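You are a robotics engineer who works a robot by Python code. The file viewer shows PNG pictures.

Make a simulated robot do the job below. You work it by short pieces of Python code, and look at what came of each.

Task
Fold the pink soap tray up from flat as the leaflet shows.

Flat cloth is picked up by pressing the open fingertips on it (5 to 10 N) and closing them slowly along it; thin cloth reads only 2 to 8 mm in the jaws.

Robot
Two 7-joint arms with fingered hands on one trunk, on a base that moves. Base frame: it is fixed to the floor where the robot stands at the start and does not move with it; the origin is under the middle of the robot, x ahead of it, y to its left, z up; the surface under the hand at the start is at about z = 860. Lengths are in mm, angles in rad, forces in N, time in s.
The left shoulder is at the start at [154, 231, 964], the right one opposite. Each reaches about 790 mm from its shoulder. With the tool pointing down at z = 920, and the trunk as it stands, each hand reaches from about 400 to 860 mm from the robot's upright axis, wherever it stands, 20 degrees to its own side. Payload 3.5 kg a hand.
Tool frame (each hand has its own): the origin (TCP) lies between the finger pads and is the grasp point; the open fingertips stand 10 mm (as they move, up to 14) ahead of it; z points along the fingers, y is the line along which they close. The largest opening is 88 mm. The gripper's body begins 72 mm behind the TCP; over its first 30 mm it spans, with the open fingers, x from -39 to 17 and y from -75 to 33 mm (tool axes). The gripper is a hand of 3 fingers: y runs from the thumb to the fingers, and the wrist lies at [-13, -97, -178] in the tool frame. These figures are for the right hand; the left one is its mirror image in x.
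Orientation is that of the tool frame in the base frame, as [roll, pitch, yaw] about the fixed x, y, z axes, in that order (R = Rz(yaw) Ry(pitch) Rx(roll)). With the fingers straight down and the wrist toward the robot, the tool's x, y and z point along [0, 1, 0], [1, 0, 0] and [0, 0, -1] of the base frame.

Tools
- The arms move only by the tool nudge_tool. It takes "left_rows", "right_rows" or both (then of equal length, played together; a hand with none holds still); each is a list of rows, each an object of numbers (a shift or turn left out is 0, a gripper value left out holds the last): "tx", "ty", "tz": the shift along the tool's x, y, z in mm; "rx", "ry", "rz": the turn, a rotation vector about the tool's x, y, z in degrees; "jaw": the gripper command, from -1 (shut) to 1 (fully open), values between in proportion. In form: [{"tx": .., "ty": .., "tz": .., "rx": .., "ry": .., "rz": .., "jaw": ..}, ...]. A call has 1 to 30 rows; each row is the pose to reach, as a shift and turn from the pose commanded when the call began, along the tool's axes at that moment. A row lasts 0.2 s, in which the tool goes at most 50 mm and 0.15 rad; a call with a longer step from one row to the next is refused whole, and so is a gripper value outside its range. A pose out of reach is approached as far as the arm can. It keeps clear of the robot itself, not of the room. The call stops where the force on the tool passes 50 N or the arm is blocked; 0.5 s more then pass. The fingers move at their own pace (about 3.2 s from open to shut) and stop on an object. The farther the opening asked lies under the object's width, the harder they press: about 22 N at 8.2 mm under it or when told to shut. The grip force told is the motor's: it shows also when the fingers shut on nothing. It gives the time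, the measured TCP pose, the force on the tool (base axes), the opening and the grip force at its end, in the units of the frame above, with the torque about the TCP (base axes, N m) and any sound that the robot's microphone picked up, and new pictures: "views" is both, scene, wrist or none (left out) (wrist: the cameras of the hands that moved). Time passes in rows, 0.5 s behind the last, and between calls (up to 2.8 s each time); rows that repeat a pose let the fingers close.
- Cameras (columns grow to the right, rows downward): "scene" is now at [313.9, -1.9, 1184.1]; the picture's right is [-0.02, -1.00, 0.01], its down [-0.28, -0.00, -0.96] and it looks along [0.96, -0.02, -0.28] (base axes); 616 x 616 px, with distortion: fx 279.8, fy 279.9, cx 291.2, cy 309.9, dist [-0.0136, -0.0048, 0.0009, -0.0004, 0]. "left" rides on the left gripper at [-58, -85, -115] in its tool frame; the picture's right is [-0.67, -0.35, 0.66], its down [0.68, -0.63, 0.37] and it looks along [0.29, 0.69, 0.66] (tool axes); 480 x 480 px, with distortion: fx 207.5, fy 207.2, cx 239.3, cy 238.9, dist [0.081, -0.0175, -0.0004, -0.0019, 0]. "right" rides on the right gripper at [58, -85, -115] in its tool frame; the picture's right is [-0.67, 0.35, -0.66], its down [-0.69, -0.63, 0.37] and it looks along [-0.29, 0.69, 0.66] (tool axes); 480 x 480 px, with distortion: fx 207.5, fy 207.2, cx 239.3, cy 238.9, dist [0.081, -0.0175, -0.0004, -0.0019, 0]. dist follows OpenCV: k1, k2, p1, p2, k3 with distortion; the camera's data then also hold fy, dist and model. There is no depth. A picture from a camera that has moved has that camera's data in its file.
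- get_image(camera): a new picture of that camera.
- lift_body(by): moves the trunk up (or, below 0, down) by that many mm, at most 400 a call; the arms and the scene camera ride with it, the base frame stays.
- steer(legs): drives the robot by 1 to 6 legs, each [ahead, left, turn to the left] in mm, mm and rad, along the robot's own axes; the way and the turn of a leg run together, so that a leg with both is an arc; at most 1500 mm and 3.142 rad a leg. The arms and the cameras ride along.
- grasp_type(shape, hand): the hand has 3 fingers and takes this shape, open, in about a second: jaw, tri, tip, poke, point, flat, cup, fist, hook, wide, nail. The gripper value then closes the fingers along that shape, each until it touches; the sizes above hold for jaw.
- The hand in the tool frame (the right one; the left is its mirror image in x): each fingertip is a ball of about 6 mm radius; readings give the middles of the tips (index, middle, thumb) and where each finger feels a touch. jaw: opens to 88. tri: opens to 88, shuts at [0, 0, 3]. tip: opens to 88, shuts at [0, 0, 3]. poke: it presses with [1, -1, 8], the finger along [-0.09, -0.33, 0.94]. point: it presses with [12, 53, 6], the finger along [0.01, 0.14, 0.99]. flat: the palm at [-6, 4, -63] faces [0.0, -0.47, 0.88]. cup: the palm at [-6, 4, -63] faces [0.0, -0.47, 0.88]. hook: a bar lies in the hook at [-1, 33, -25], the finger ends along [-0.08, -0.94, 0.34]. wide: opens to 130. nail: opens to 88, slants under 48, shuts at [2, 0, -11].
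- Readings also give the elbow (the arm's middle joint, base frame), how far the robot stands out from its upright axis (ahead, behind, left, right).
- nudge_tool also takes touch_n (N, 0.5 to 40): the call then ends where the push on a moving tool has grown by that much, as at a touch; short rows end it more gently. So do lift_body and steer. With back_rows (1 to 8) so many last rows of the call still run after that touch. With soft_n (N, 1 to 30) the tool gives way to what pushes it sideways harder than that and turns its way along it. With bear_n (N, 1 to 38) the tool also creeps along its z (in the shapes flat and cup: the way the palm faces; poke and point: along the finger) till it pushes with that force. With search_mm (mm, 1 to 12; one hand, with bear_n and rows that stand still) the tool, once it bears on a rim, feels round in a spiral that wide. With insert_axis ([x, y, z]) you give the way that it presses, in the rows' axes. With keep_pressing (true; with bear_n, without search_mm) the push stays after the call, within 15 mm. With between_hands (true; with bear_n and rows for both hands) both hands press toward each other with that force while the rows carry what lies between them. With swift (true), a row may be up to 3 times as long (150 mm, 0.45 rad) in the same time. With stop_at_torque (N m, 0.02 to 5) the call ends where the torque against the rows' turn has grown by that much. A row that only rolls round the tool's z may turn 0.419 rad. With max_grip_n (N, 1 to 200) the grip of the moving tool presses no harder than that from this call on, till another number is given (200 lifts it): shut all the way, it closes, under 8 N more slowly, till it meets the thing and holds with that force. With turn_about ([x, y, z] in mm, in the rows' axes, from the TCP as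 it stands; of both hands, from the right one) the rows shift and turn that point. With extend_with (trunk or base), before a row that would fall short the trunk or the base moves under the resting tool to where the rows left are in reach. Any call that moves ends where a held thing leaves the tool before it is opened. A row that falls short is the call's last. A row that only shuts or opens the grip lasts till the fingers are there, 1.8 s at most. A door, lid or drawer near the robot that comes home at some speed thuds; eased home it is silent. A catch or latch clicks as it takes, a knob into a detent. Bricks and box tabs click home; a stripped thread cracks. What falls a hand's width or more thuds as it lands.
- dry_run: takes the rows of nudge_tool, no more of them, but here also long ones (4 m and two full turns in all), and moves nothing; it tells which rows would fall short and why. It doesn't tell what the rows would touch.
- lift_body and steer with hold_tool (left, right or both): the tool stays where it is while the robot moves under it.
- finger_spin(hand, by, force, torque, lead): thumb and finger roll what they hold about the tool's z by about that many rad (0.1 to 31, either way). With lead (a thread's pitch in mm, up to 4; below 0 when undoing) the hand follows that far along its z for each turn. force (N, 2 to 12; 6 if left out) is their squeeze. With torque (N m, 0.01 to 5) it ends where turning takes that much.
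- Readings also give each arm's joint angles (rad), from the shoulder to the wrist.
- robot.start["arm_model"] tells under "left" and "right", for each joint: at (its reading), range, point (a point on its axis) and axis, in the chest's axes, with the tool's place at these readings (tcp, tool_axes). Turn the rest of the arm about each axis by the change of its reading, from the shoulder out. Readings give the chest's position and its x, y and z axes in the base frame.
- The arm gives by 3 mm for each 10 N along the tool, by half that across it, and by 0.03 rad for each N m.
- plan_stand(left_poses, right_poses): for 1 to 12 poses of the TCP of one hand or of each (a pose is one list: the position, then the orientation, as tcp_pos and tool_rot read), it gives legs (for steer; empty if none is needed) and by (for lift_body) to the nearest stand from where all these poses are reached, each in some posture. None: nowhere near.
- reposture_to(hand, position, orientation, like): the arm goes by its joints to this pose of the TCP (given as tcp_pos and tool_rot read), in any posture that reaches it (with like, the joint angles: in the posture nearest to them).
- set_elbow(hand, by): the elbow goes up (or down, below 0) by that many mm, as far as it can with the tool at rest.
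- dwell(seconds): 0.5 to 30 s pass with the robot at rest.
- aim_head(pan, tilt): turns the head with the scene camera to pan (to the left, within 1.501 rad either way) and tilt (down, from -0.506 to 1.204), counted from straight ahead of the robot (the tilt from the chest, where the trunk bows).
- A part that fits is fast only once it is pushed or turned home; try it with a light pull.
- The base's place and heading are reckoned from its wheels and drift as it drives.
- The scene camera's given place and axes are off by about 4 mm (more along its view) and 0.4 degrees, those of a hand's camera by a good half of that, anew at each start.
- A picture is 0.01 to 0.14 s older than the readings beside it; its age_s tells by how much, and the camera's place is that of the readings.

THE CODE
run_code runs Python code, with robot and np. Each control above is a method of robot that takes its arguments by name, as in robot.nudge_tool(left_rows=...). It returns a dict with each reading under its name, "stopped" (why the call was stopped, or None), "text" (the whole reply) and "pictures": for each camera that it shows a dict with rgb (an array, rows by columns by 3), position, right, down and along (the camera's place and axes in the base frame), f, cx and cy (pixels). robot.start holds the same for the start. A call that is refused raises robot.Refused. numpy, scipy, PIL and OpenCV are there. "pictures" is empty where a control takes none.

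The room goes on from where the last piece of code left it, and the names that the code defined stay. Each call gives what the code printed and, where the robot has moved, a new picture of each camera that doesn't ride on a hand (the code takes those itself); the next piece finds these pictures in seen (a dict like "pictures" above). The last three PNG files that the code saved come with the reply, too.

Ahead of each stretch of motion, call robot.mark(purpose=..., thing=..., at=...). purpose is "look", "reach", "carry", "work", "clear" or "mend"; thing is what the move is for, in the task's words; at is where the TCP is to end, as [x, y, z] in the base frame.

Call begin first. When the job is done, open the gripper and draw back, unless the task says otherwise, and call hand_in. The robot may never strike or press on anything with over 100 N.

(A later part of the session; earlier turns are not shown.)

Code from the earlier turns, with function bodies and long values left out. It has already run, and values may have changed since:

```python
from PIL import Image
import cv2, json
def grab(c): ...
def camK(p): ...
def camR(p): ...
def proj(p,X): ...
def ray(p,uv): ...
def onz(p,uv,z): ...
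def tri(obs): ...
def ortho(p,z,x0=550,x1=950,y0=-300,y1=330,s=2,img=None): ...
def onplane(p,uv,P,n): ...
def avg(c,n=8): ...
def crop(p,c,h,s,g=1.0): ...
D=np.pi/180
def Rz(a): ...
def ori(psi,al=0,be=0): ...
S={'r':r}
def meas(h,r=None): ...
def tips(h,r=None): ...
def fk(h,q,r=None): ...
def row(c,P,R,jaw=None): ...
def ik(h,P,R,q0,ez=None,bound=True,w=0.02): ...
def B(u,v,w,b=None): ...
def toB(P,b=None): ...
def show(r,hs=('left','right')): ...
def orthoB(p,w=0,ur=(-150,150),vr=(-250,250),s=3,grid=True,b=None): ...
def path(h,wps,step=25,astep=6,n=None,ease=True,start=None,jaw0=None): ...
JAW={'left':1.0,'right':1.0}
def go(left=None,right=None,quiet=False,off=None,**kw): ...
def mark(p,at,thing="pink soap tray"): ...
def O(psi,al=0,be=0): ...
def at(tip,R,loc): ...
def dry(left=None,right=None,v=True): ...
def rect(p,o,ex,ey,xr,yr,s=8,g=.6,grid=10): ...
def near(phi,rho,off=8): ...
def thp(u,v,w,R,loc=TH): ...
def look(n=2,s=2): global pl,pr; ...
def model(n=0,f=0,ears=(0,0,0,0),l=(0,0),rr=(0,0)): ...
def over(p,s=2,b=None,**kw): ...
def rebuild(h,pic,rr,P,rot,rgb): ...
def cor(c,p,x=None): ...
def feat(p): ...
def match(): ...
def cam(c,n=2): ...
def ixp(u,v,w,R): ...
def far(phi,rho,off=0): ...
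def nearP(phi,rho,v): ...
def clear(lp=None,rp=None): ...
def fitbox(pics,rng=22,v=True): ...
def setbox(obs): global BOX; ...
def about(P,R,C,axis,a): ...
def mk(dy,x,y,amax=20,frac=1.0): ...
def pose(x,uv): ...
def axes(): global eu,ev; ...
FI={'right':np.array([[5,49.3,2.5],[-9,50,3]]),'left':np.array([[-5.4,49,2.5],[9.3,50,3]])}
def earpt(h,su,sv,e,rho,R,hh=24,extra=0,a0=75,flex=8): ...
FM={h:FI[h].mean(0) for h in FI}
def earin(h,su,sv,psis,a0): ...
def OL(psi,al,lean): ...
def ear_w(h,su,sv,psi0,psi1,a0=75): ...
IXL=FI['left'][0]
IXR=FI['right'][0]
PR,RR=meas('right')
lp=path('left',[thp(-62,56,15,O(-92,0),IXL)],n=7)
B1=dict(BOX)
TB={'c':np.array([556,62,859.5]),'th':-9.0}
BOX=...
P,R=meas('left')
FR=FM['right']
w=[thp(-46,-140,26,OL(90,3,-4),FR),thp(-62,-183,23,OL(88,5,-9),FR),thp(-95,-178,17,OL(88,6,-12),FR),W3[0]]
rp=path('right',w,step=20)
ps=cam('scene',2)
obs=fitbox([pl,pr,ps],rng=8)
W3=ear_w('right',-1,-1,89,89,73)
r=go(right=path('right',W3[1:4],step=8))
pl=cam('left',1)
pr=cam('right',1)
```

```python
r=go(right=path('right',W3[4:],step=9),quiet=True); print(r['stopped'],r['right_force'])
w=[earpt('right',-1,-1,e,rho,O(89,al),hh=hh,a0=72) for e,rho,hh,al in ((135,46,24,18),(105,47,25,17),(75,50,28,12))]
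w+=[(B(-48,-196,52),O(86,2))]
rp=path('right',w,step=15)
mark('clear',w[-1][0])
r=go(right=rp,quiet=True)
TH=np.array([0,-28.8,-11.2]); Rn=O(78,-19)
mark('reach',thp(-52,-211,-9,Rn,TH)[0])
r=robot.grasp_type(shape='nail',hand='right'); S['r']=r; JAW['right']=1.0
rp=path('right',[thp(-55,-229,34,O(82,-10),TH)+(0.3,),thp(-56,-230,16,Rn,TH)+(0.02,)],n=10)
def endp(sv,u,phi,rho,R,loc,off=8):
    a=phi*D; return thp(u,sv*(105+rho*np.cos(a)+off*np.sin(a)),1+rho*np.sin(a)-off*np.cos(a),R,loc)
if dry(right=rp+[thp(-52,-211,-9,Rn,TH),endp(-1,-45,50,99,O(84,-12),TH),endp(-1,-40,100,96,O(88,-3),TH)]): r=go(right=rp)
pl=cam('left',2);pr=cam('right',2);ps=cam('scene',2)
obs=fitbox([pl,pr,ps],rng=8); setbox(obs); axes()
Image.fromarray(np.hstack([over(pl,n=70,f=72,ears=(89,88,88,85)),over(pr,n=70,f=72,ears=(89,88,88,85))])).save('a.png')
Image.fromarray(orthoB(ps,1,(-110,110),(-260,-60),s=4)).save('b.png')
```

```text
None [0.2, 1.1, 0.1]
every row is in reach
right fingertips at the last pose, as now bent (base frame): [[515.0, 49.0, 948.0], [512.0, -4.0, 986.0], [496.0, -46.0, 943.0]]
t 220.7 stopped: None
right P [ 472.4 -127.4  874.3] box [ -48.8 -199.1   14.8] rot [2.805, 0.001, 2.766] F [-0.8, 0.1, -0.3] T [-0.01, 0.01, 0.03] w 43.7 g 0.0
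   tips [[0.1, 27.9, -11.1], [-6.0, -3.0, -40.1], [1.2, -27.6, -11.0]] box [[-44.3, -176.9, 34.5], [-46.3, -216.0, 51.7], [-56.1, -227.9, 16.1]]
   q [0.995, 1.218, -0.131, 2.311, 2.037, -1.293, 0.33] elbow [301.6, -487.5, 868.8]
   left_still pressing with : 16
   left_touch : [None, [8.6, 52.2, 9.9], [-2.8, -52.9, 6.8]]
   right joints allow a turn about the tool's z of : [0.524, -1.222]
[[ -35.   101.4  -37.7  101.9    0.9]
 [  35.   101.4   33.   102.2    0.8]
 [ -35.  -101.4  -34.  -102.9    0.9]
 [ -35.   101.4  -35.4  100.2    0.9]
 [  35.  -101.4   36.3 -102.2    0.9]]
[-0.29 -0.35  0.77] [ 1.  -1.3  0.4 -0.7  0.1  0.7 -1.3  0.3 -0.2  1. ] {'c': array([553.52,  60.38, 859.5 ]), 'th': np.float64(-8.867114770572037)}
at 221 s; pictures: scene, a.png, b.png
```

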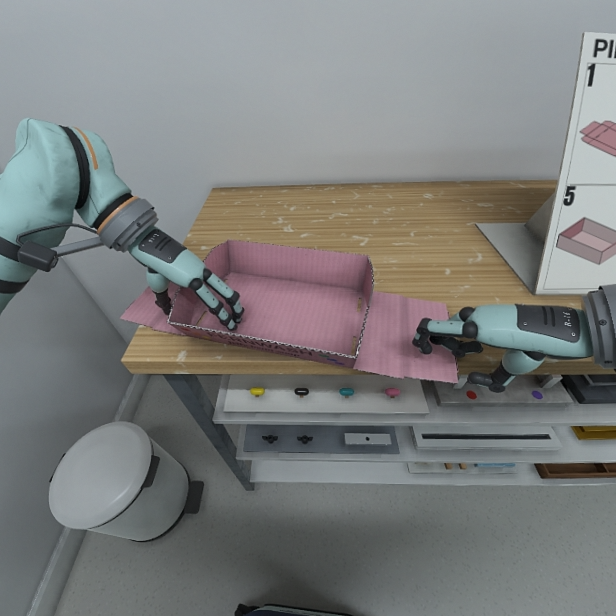

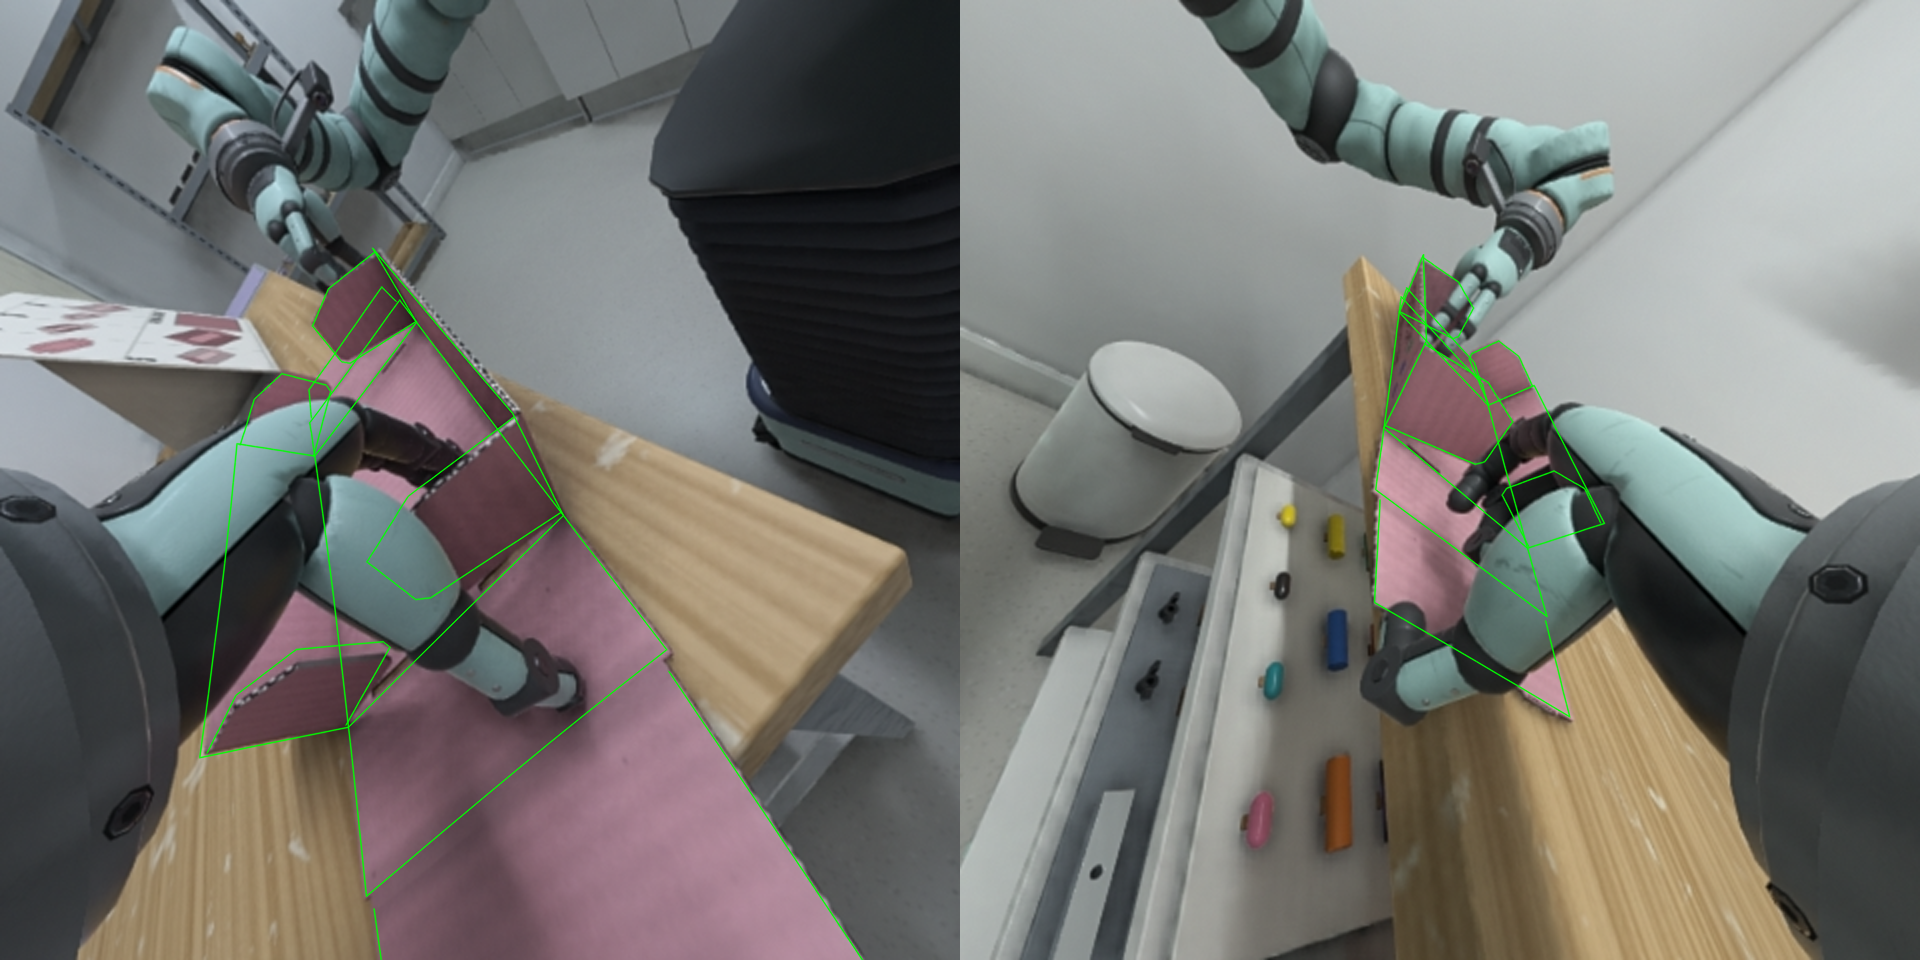

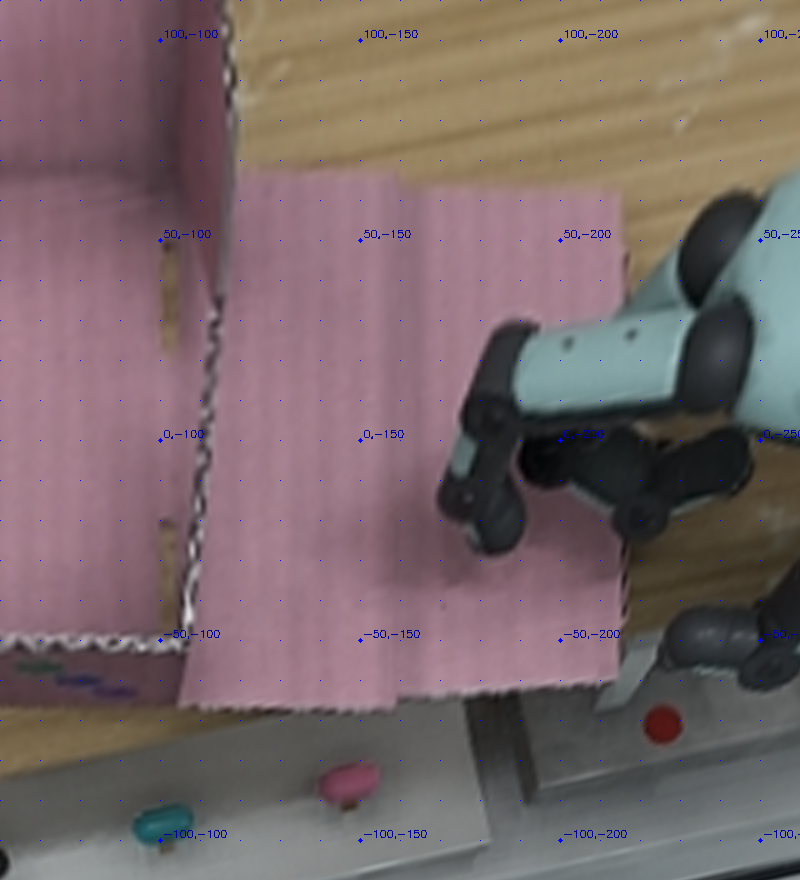

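```python
TH=np.array([0.6,-28.2,-11.1]); Rn=O(78,-21)
w=[thp(-55,-228,0,Rn,TH),thp(-54,-224,-9,Rn,TH),thp(-52,-212,-9,Rn,TH),thp(-51,-210.5,-3,Rn,TH)]
w+=[endp(-1,-50,phi,rho,O(psi,al),TH) for phi,rho,psi,al in ((10,105,79,-21),(22,103,81,-20),(35,101,83,-18),(50,99,85,-15))]
rp=path('right',w[:4],step=8)+path('right',w[4:],step=12,start=w[3])
mark('work',endp(-1,-50,98,96,O(88,-3),TH)[0])
if dry(right=rp): r=go(right=rp)
pl=cam('left',1);pr=cam('right',1);ps=cam('scene',1)
K=dict(n=70,f=72,ears=(89,88,88,85))
Image.fromarray(np.hstack([over(pl,rr=(45,10),**K),over(pr,rr=(45,10),**K)])).save('a.png')
Image.fromarray(over(ps,s=3,rr=(45,10),**K)[550:1350,600:1700]).save('b.png')
```

```text
every row is in reach
right fingertips at the last pose, as now bent (base frame): [[492.0, -51.0, 945.0], [490.0, -89.0, 965.0], [478.0, -104.0, 931.0]]
t 225.3 stopped: None
right P [487.7 -75.1 928.3] box [ -44.2 -144.    68.8] rot [2.877, 0.001, 2.898] F [0.4, 0.0, -0.7] T [0.02, -0.02, 0.02] w 44.4 g 0.1
   tips [[0.1, 27.9, -11.1], [-6.0, -3.0, -40.1], [0.7, -29.4, -12.4]] box [[-42.1, -120.1, 86.8], [-39.4, -157.9, 106.7], [-47.7, -175.4, 73.1]]
   q [1.45, 1.114, -0.398, 2.129, 2.18, -1.457, 0.417] elbow [376.2, -438.3, 919.8]
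   left_still pressing with : 16
   left_touch : [None, [7.6, 53.5, 9.5], [-4.0, -51.7, 6.1]]
   right_touch : [None, None, [-0.5, -22.8, -12.8]]
   right joints allow a turn about the tool's z of : [2.269, -0.873]
at 226 s; pictures: scene, a.png, b.png
```

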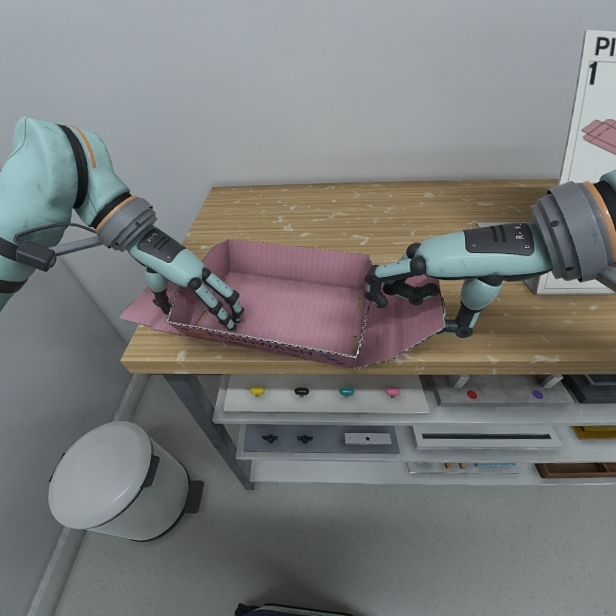

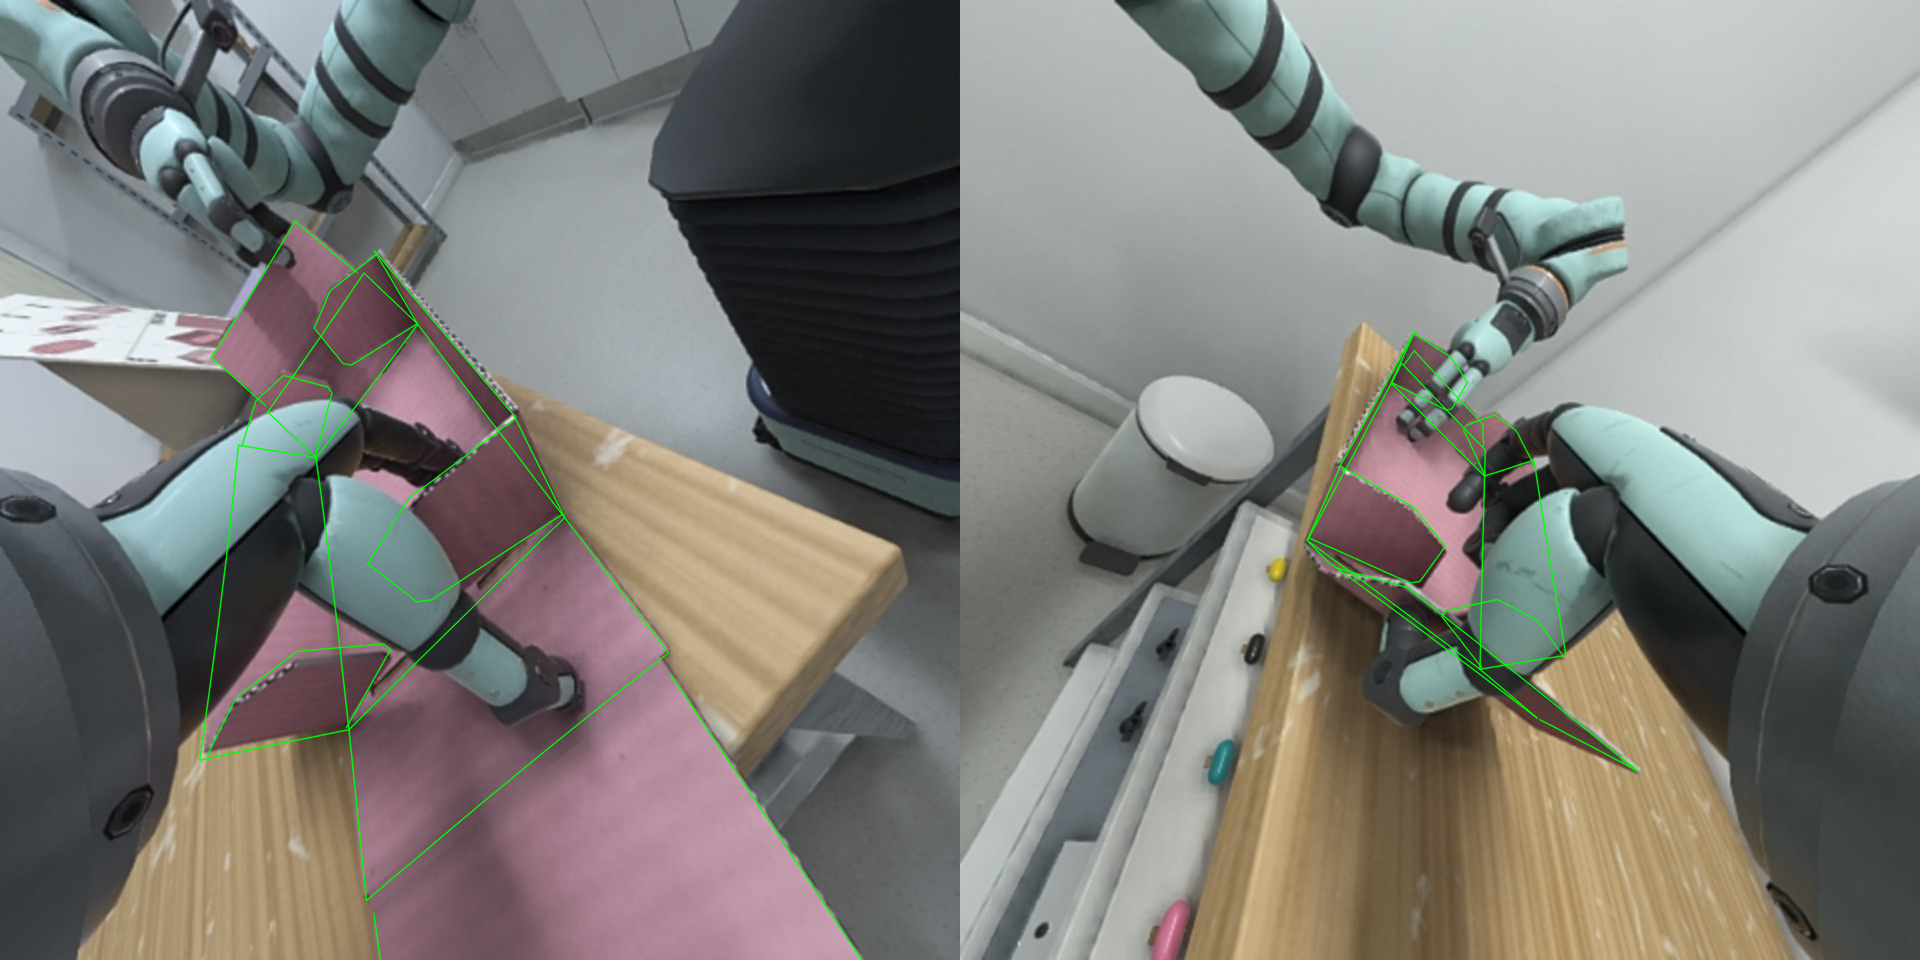

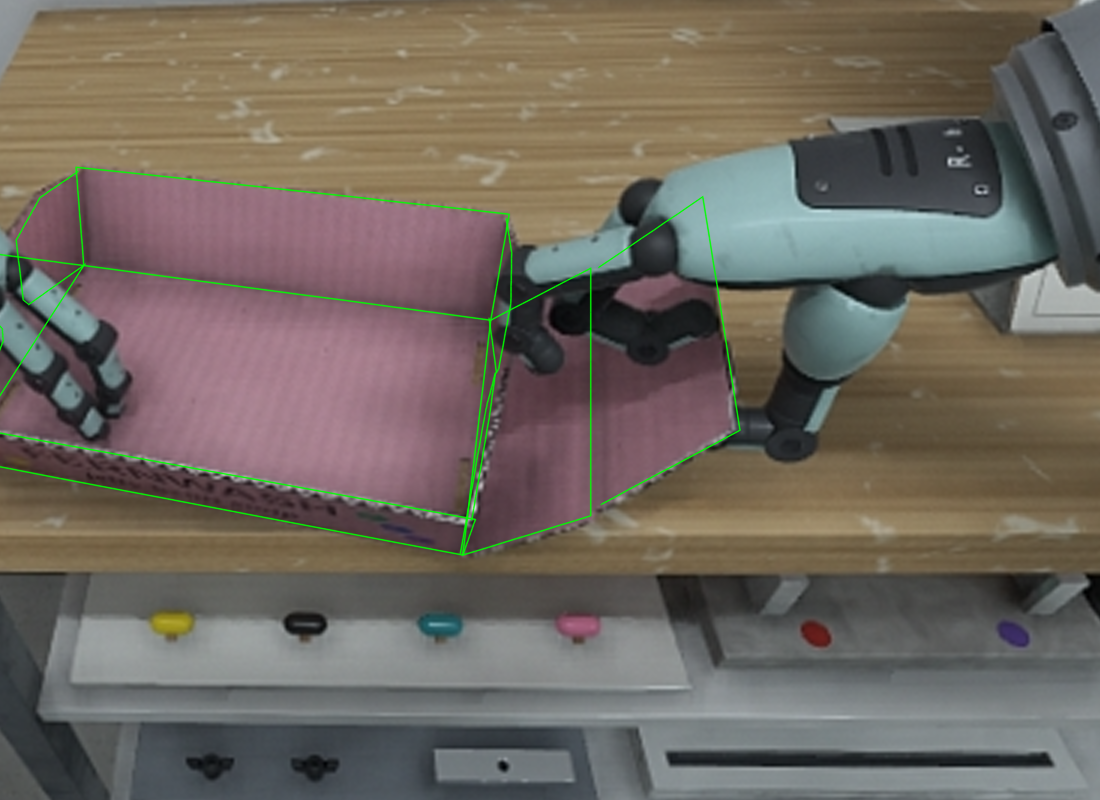

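```python
w=[endp(-1,u,phi,rho,O(psi,al),TH) for u,phi,rho,psi,al in ((-46,65,97,87,-12),(-44,82,96,88,-8),(-42,101,95,88,-4))]
rp=path('right',w,step=12)
if dry(right=rp): r=go(right=rp)
def views(**kw):
    global pl,pr,ps
    pl=cam('left',2);pr=cam('right',2);ps=cam('scene',2); k={**K,**kw}
    Image.fromarray(np.hstack([over(pl,**k),over(pr,**k)])).save('a.png')
    Image.fromarray(over(ps,s=3,**k)[500:1300,200:1600]).save('b.png')
views(rr=(92,18))
```

```text
every row is in reach
right fingertips at the last pose, as now bent (base frame): [[507.0, 29.0, 958.0], [507.0, -5.0, 985.0], [496.0, -27.0, 954.0]]
t 230.0 stopped: None
right P [500.6   0.5 945.5] box [-43.1 -67.3  86. ] rot [3.079, -0.006, 2.955] F [-1.2, -0.6, 0.3] T [0.01, 0.0, 0.03] w 45.4 g 0.1
   tips [[0.1, 27.9, -11.1], [-6.0, -3.0, -40.1], [0.2, -29.6, -11.1]] box [[-42.2, -40.2, 98.8], [-37.0, -73.0, 125.8], [-44.2, -97.5, 95.2]]
   q [1.838, 0.881, -0.71, 1.88, 2.215, -1.641, 0.56] elbow [433.5, -347.6, 974.9]
   left_still pressing with : 16
   left_touch : [None, [7.2, 53.0, 9.1], [-3.9, -52.7, 5.9]]
   right_touch : [None, None, [-0.9, -25.2, -6.7]]
   right joints allow a turn about the tool's z of : [2.443, -0.873]
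at 231 s; pictures: scene, a.png, b.png
```

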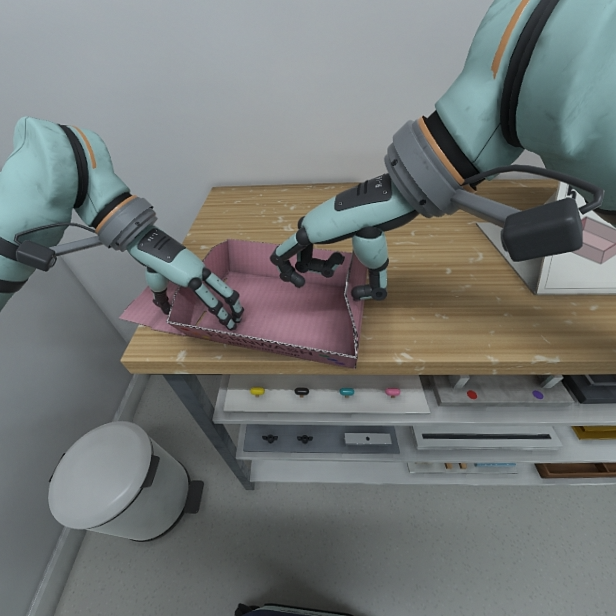

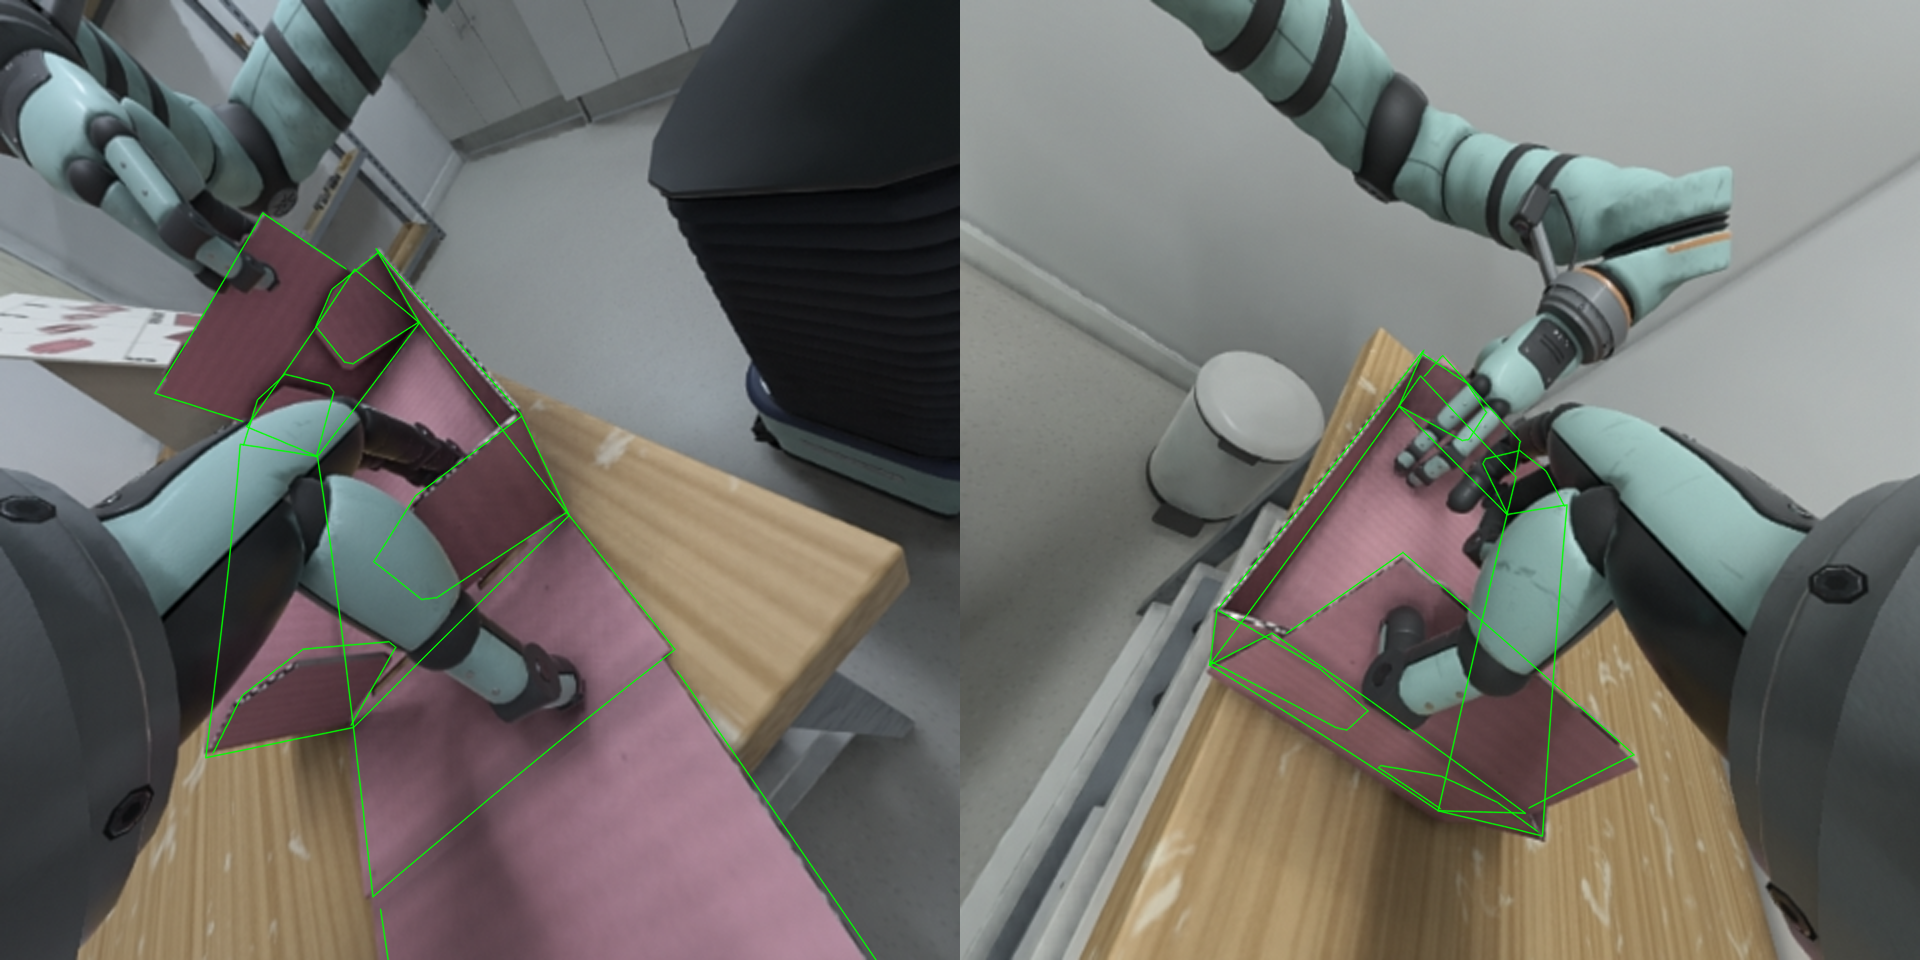

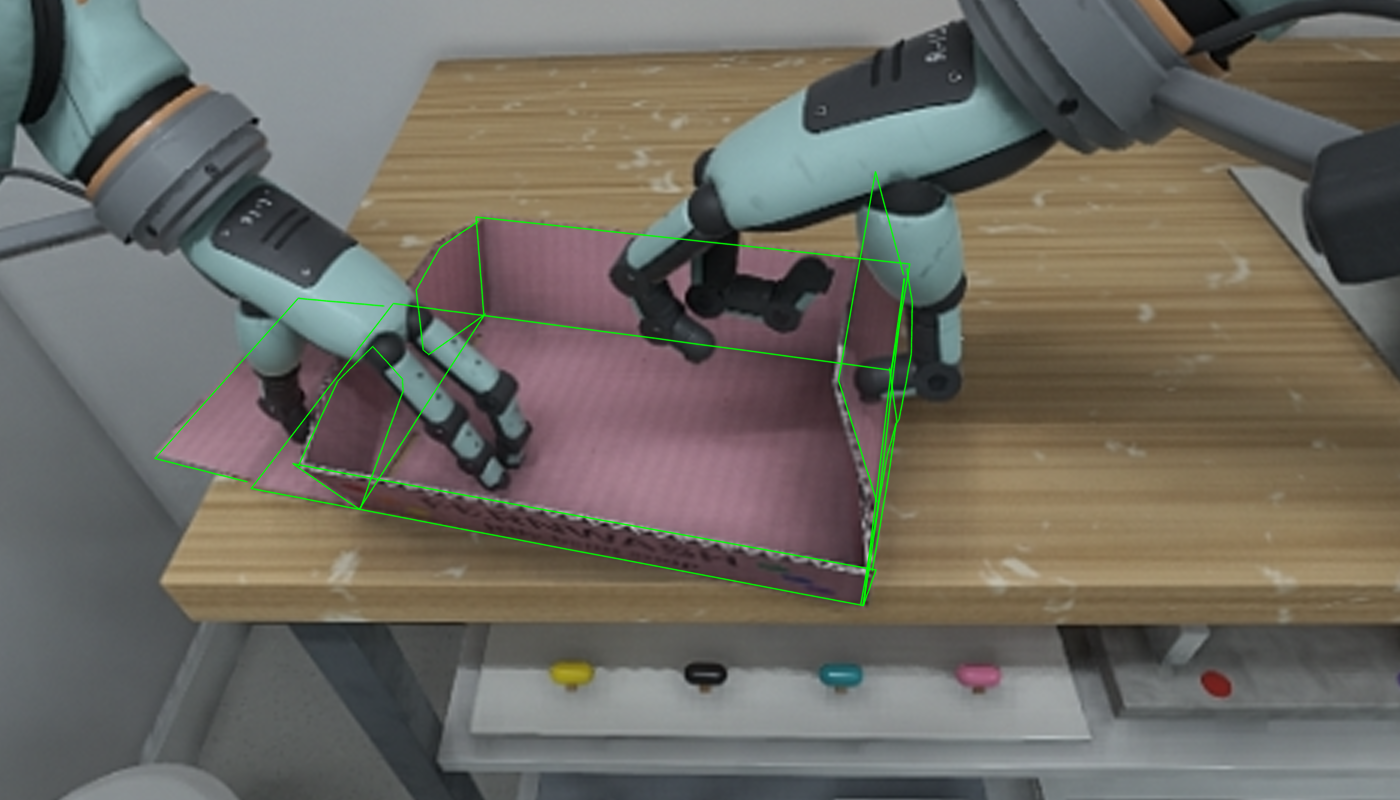

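```python
w=[endp(-1,-42,phi,rho,O(88,al),TH) for phi,rho,al in ((85,97,-5),(66,101,-6),(57,112,-6),(62,128,-5))]
w+=[(B(-28,-90,112),O(89,-2)),(B(-15,-42,78),O(90,0))]
rp=path('right',w,step=18)
mark('clear',w[-1][0]); print(clear(rp=rp).min())
if dry(right=rp):
    r=go(right=rp,quiet=True)
    mark('reach',B(-12,-38,10))
    r=robot.grasp_type(shape='jaw',hand='right'); S['r']=r; JAW['right']=1.0
    rp=path('right',[(B(-12,-38,19),O(90,0),-0.13)],n=10)
    r=go(right=rp)
views(rr=(45,3))
```

```text
38.0
every row is in reach
right fingertips at the last pose, as now bent (base frame): [[538.0, 50.0, 949.0], [540.0, 18.0, 977.0], [529.0, -5.0, 949.0]]
t 238.5 stopped: None
right P [534.9  25.2 878.7] box [-13.  -37.6  19.2] rot [-3.138, 0.003, 2.992] F [-0.2, 0.2, 0.7] T [0.01, -0.03, 0.01] w 36.9 g 0.0
   tips [[5.7, 22.1, 3.0], [-9.4, 25.6, 3.8], [-0.1, -22.9, 1.6]] box [[-18.8, -15.6, 16.1], [-3.7, -12.0, 15.3], [-12.8, -60.5, 17.7]]
   q [1.758, 0.738, -0.78, 1.751, 2.075, -1.646, 0.435] elbow [444.7, -318.1, 938.8]
   left_still pressing with : 16
   left_touch : [None, [7.6, 52.4, 10.0], [-3.4, -51.7, 5.8]]
   right joints allow a turn about the tool's z of : [2.618, -1.047]
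at 239 s; pictures: scene, a.png, b.png
```

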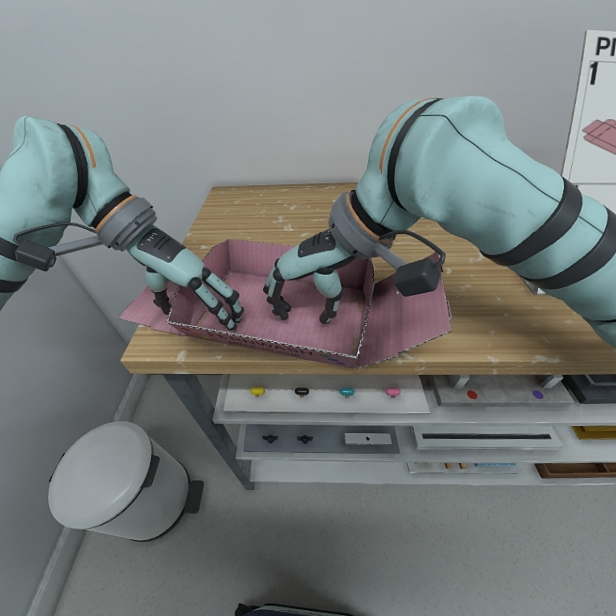

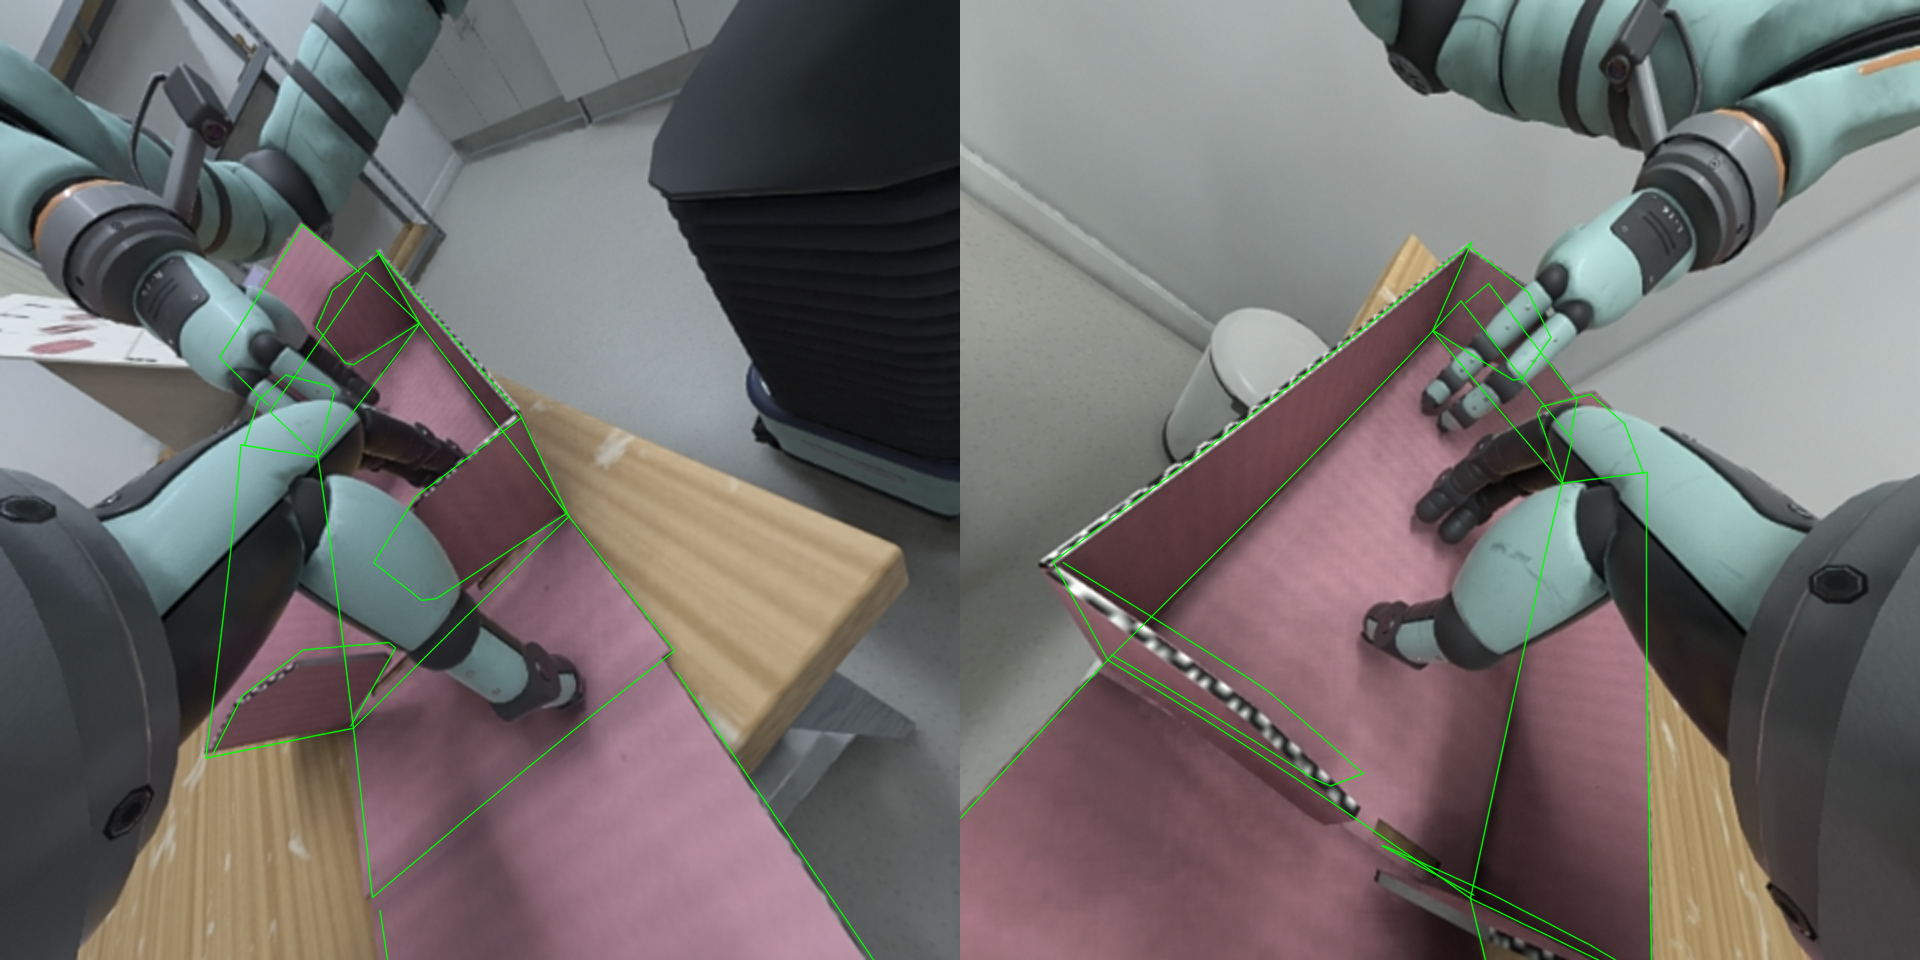

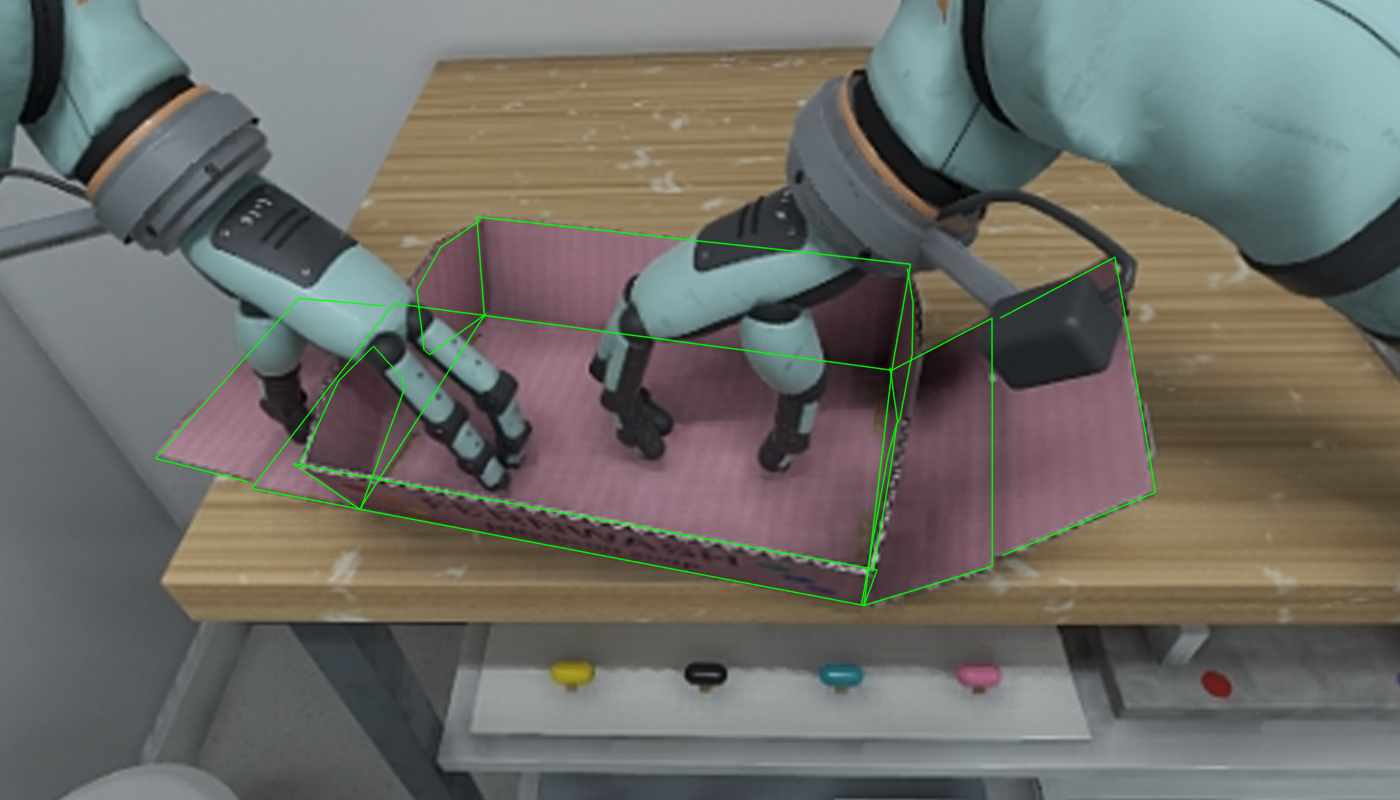

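```python
ps=cam('scene',8); P,R=meas('right')
im=rect(ps,P,-R[:,1],R[:,2],(-70,70),(-90,20))
for t in r['right_fingertips']: cv2.circle(im,(int((-t[1]+70)*8),int((t[2]+90)*8)),48,(255,0,0),1)
Image.fromarray(im).save('a.png')
mark('work',P-[0,0,9])
r=go(right=[(P,R)]*7,bear_n=14,keep_pressing=True)
```

```text
t 244.2 stopped: None
right P [533.9  27.2 871.6] box [-14.3 -35.8  12.1] rot [3.139, 0.007, 2.986] F [2.3, -0.3, 14.8] T [0.14, -0.02, -0.02] w 38.7 g 0.0
   tips [[5.1, 25.1, 3.7], [-9.2, 24.5, 3.3], [0.0, -26.3, 2.0]] box [[-19.3, -10.7, 8.4], [-5.0, -11.3, 8.9], [-14.3, -62.1, 10.0]]
   q [1.735, 0.737, -0.78, 1.758, 2.053, -1.628, 0.424] elbow [448.3, -315.8, 932.8]
   left_mean force : [1.05, -0.66, 16.11]
   left_still pressing with : 16
   left_touch : [None, [6.9, 52.1, 9.3], [-4.4, -52.5, 5.9]]
   right_mean force : [1.34, -0.27, 11.22]
   right_still pressing with : 14
   right_touch : [[8.3, 26.4, 10.7], [-6.9, 24.7, 10.3], [3.1, -29.0, 10.0]]
   right joints allow a turn about the tool's z of : [2.618, -1.047]
at 244 s; pictures: scene, a.png
```

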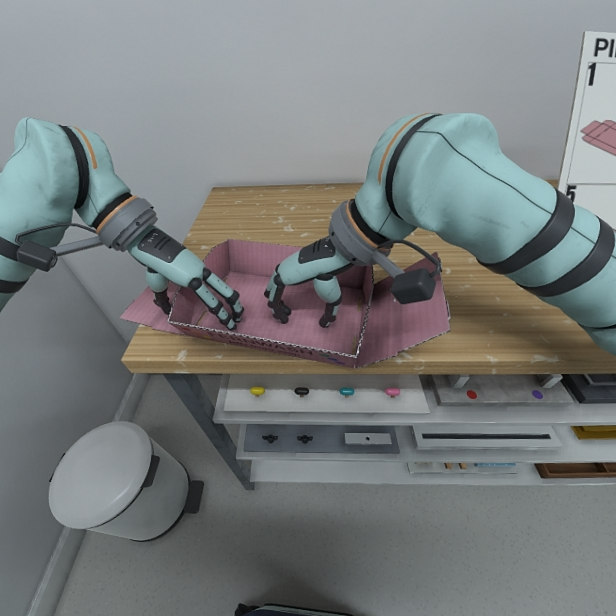

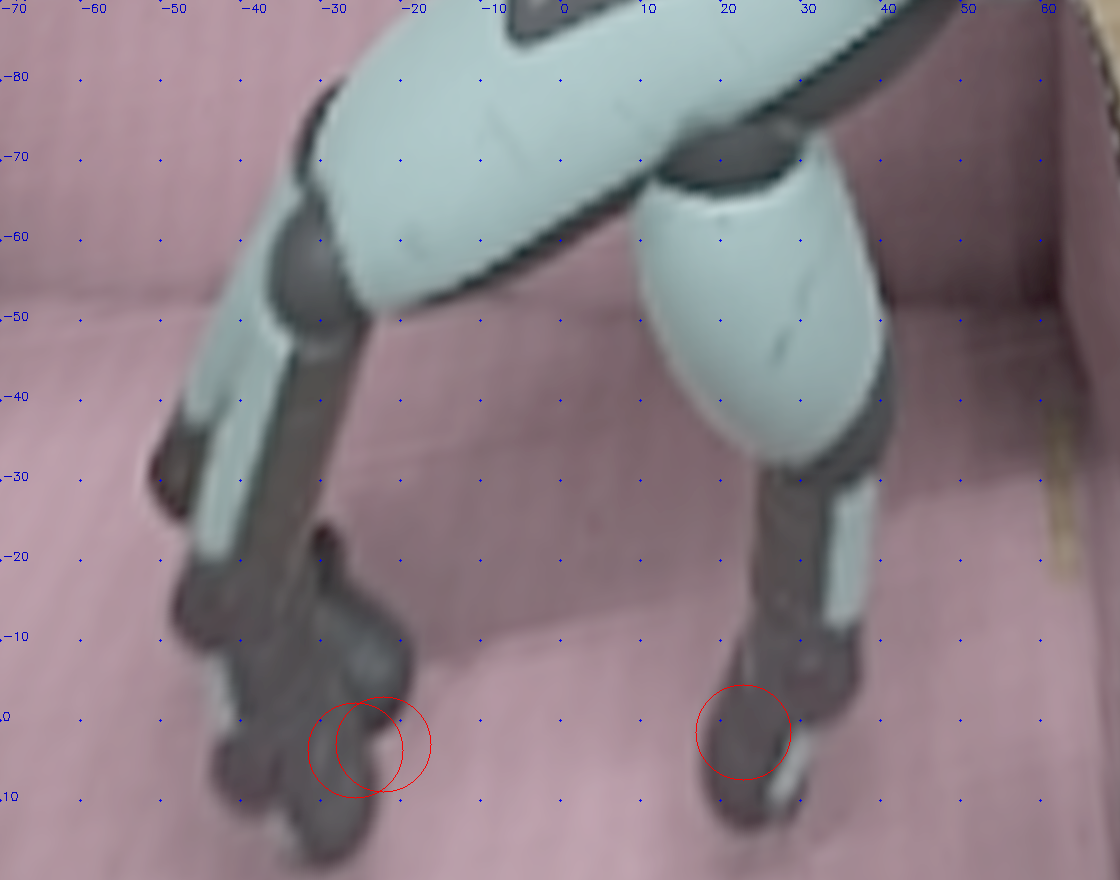

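```python
TJ=np.array([0,-25,2.]); FJ=np.array([0,24.5,3.2])
PL,RL=meas('left')
Rn=O(-66,-27)
w=[(PL+[0,0,25],RL,0.95),(B(-32,112,72),O(-86,-5),0.6),(B(-30,165,74),O(-76,-15),0.15),thp(-32,232,22,Rn,TJ)+(-0.13,)]
lp=path('left',w,step=18)
w2=[thp(-30,230,0,Rn,TJ),thp(-28,223,-10,Rn,TJ),thp(-25,212,-10,Rn,TJ)]
w3=[endp(1,-22,phi,rho,O(psi,al),TJ) for phi,rho,psi,al in ((8,105,-66,-27),(22,103,-68,-27),(40,101,-72,-25),(60,99,-78,-22),(88,98,-84,-20))]
print(len(lp),clear(lp).min())
if dry(left=lp+w2+w3):
    mark('reach',w2[-1][0])
    r=go(left=lp,off={'left':[0,0,-5.5]})
pl=cam('left',2);pr=cam('right',2);ps=cam('scene',2)
obs=fitbox([pl,pr,ps],rng=8); setbox(obs); axes()
K['rr']=(45,3); views()
```

```text
14 20.0
every row is in reach
left fingertips at the last pose, as now bent (base frame): [[544.0, 110.0, 977.0], [558.0, 108.0, 976.0], [553.0, 201.0, 946.0]]
t 250.4 stopped: None
left P [566.3 276.5 893.8] box [-20.7 215.5  34.3] rot [2.683, -0.003, 0.265] F [0.1, 0.5, 0.5] T [0.0, -0.03, 0.04] w 39.4 g 0.2
   tips [[-4.6, 25.1, 3.6], [8.6, 25.1, 2.9], [0.8, -25.9, 2.7]] box [[-15.1, 191.6, 42.2], [-3.2, 197.3, 42.8], [-28.9, 236.0, 20.4]]
   q [0.932, 1.203, 0.079, 1.653, 2.601, -1.676, -0.276] elbow [292.3, 489.9, 866.0]
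   right_still pressing with : 14
   right_touch : [[8.3, 26.4, 9.9], [-7.7, 24.0, 10.3], [3.1, -28.8, 9.6]]
   left joints allow a turn about the tool's z of : [0.349, -2.618]
[[ -35.  -101.4  -33.7  -97.9    0.7]
 [ -35.   101.4  -31.4   98.9    0.7]
 [  35.  -101.4   37.3 -103.6    0.9]
 [ -35.  -101.4  -35.  -101.6    0.9]
 [ -35.   101.4  -34.   100.9    0.9]
 [  35.  -101.4   35.3 -102.2    0.9]
 [  35.   101.4   36.3  100.6    0.9]]
[ 1.49 -0.55 -0.37] [-0.5 -3.8 -1.5  2.2 -1.5  1.4  0.9 -0.1  1.2  0.2  0.5  0.1  0.8  0.1] {'c': array([554.91,  59.61, 859.5 ]), 'th': np.float64(-9.240493020743997)}
at 250 s; pictures: scene, a.png, b.png
```

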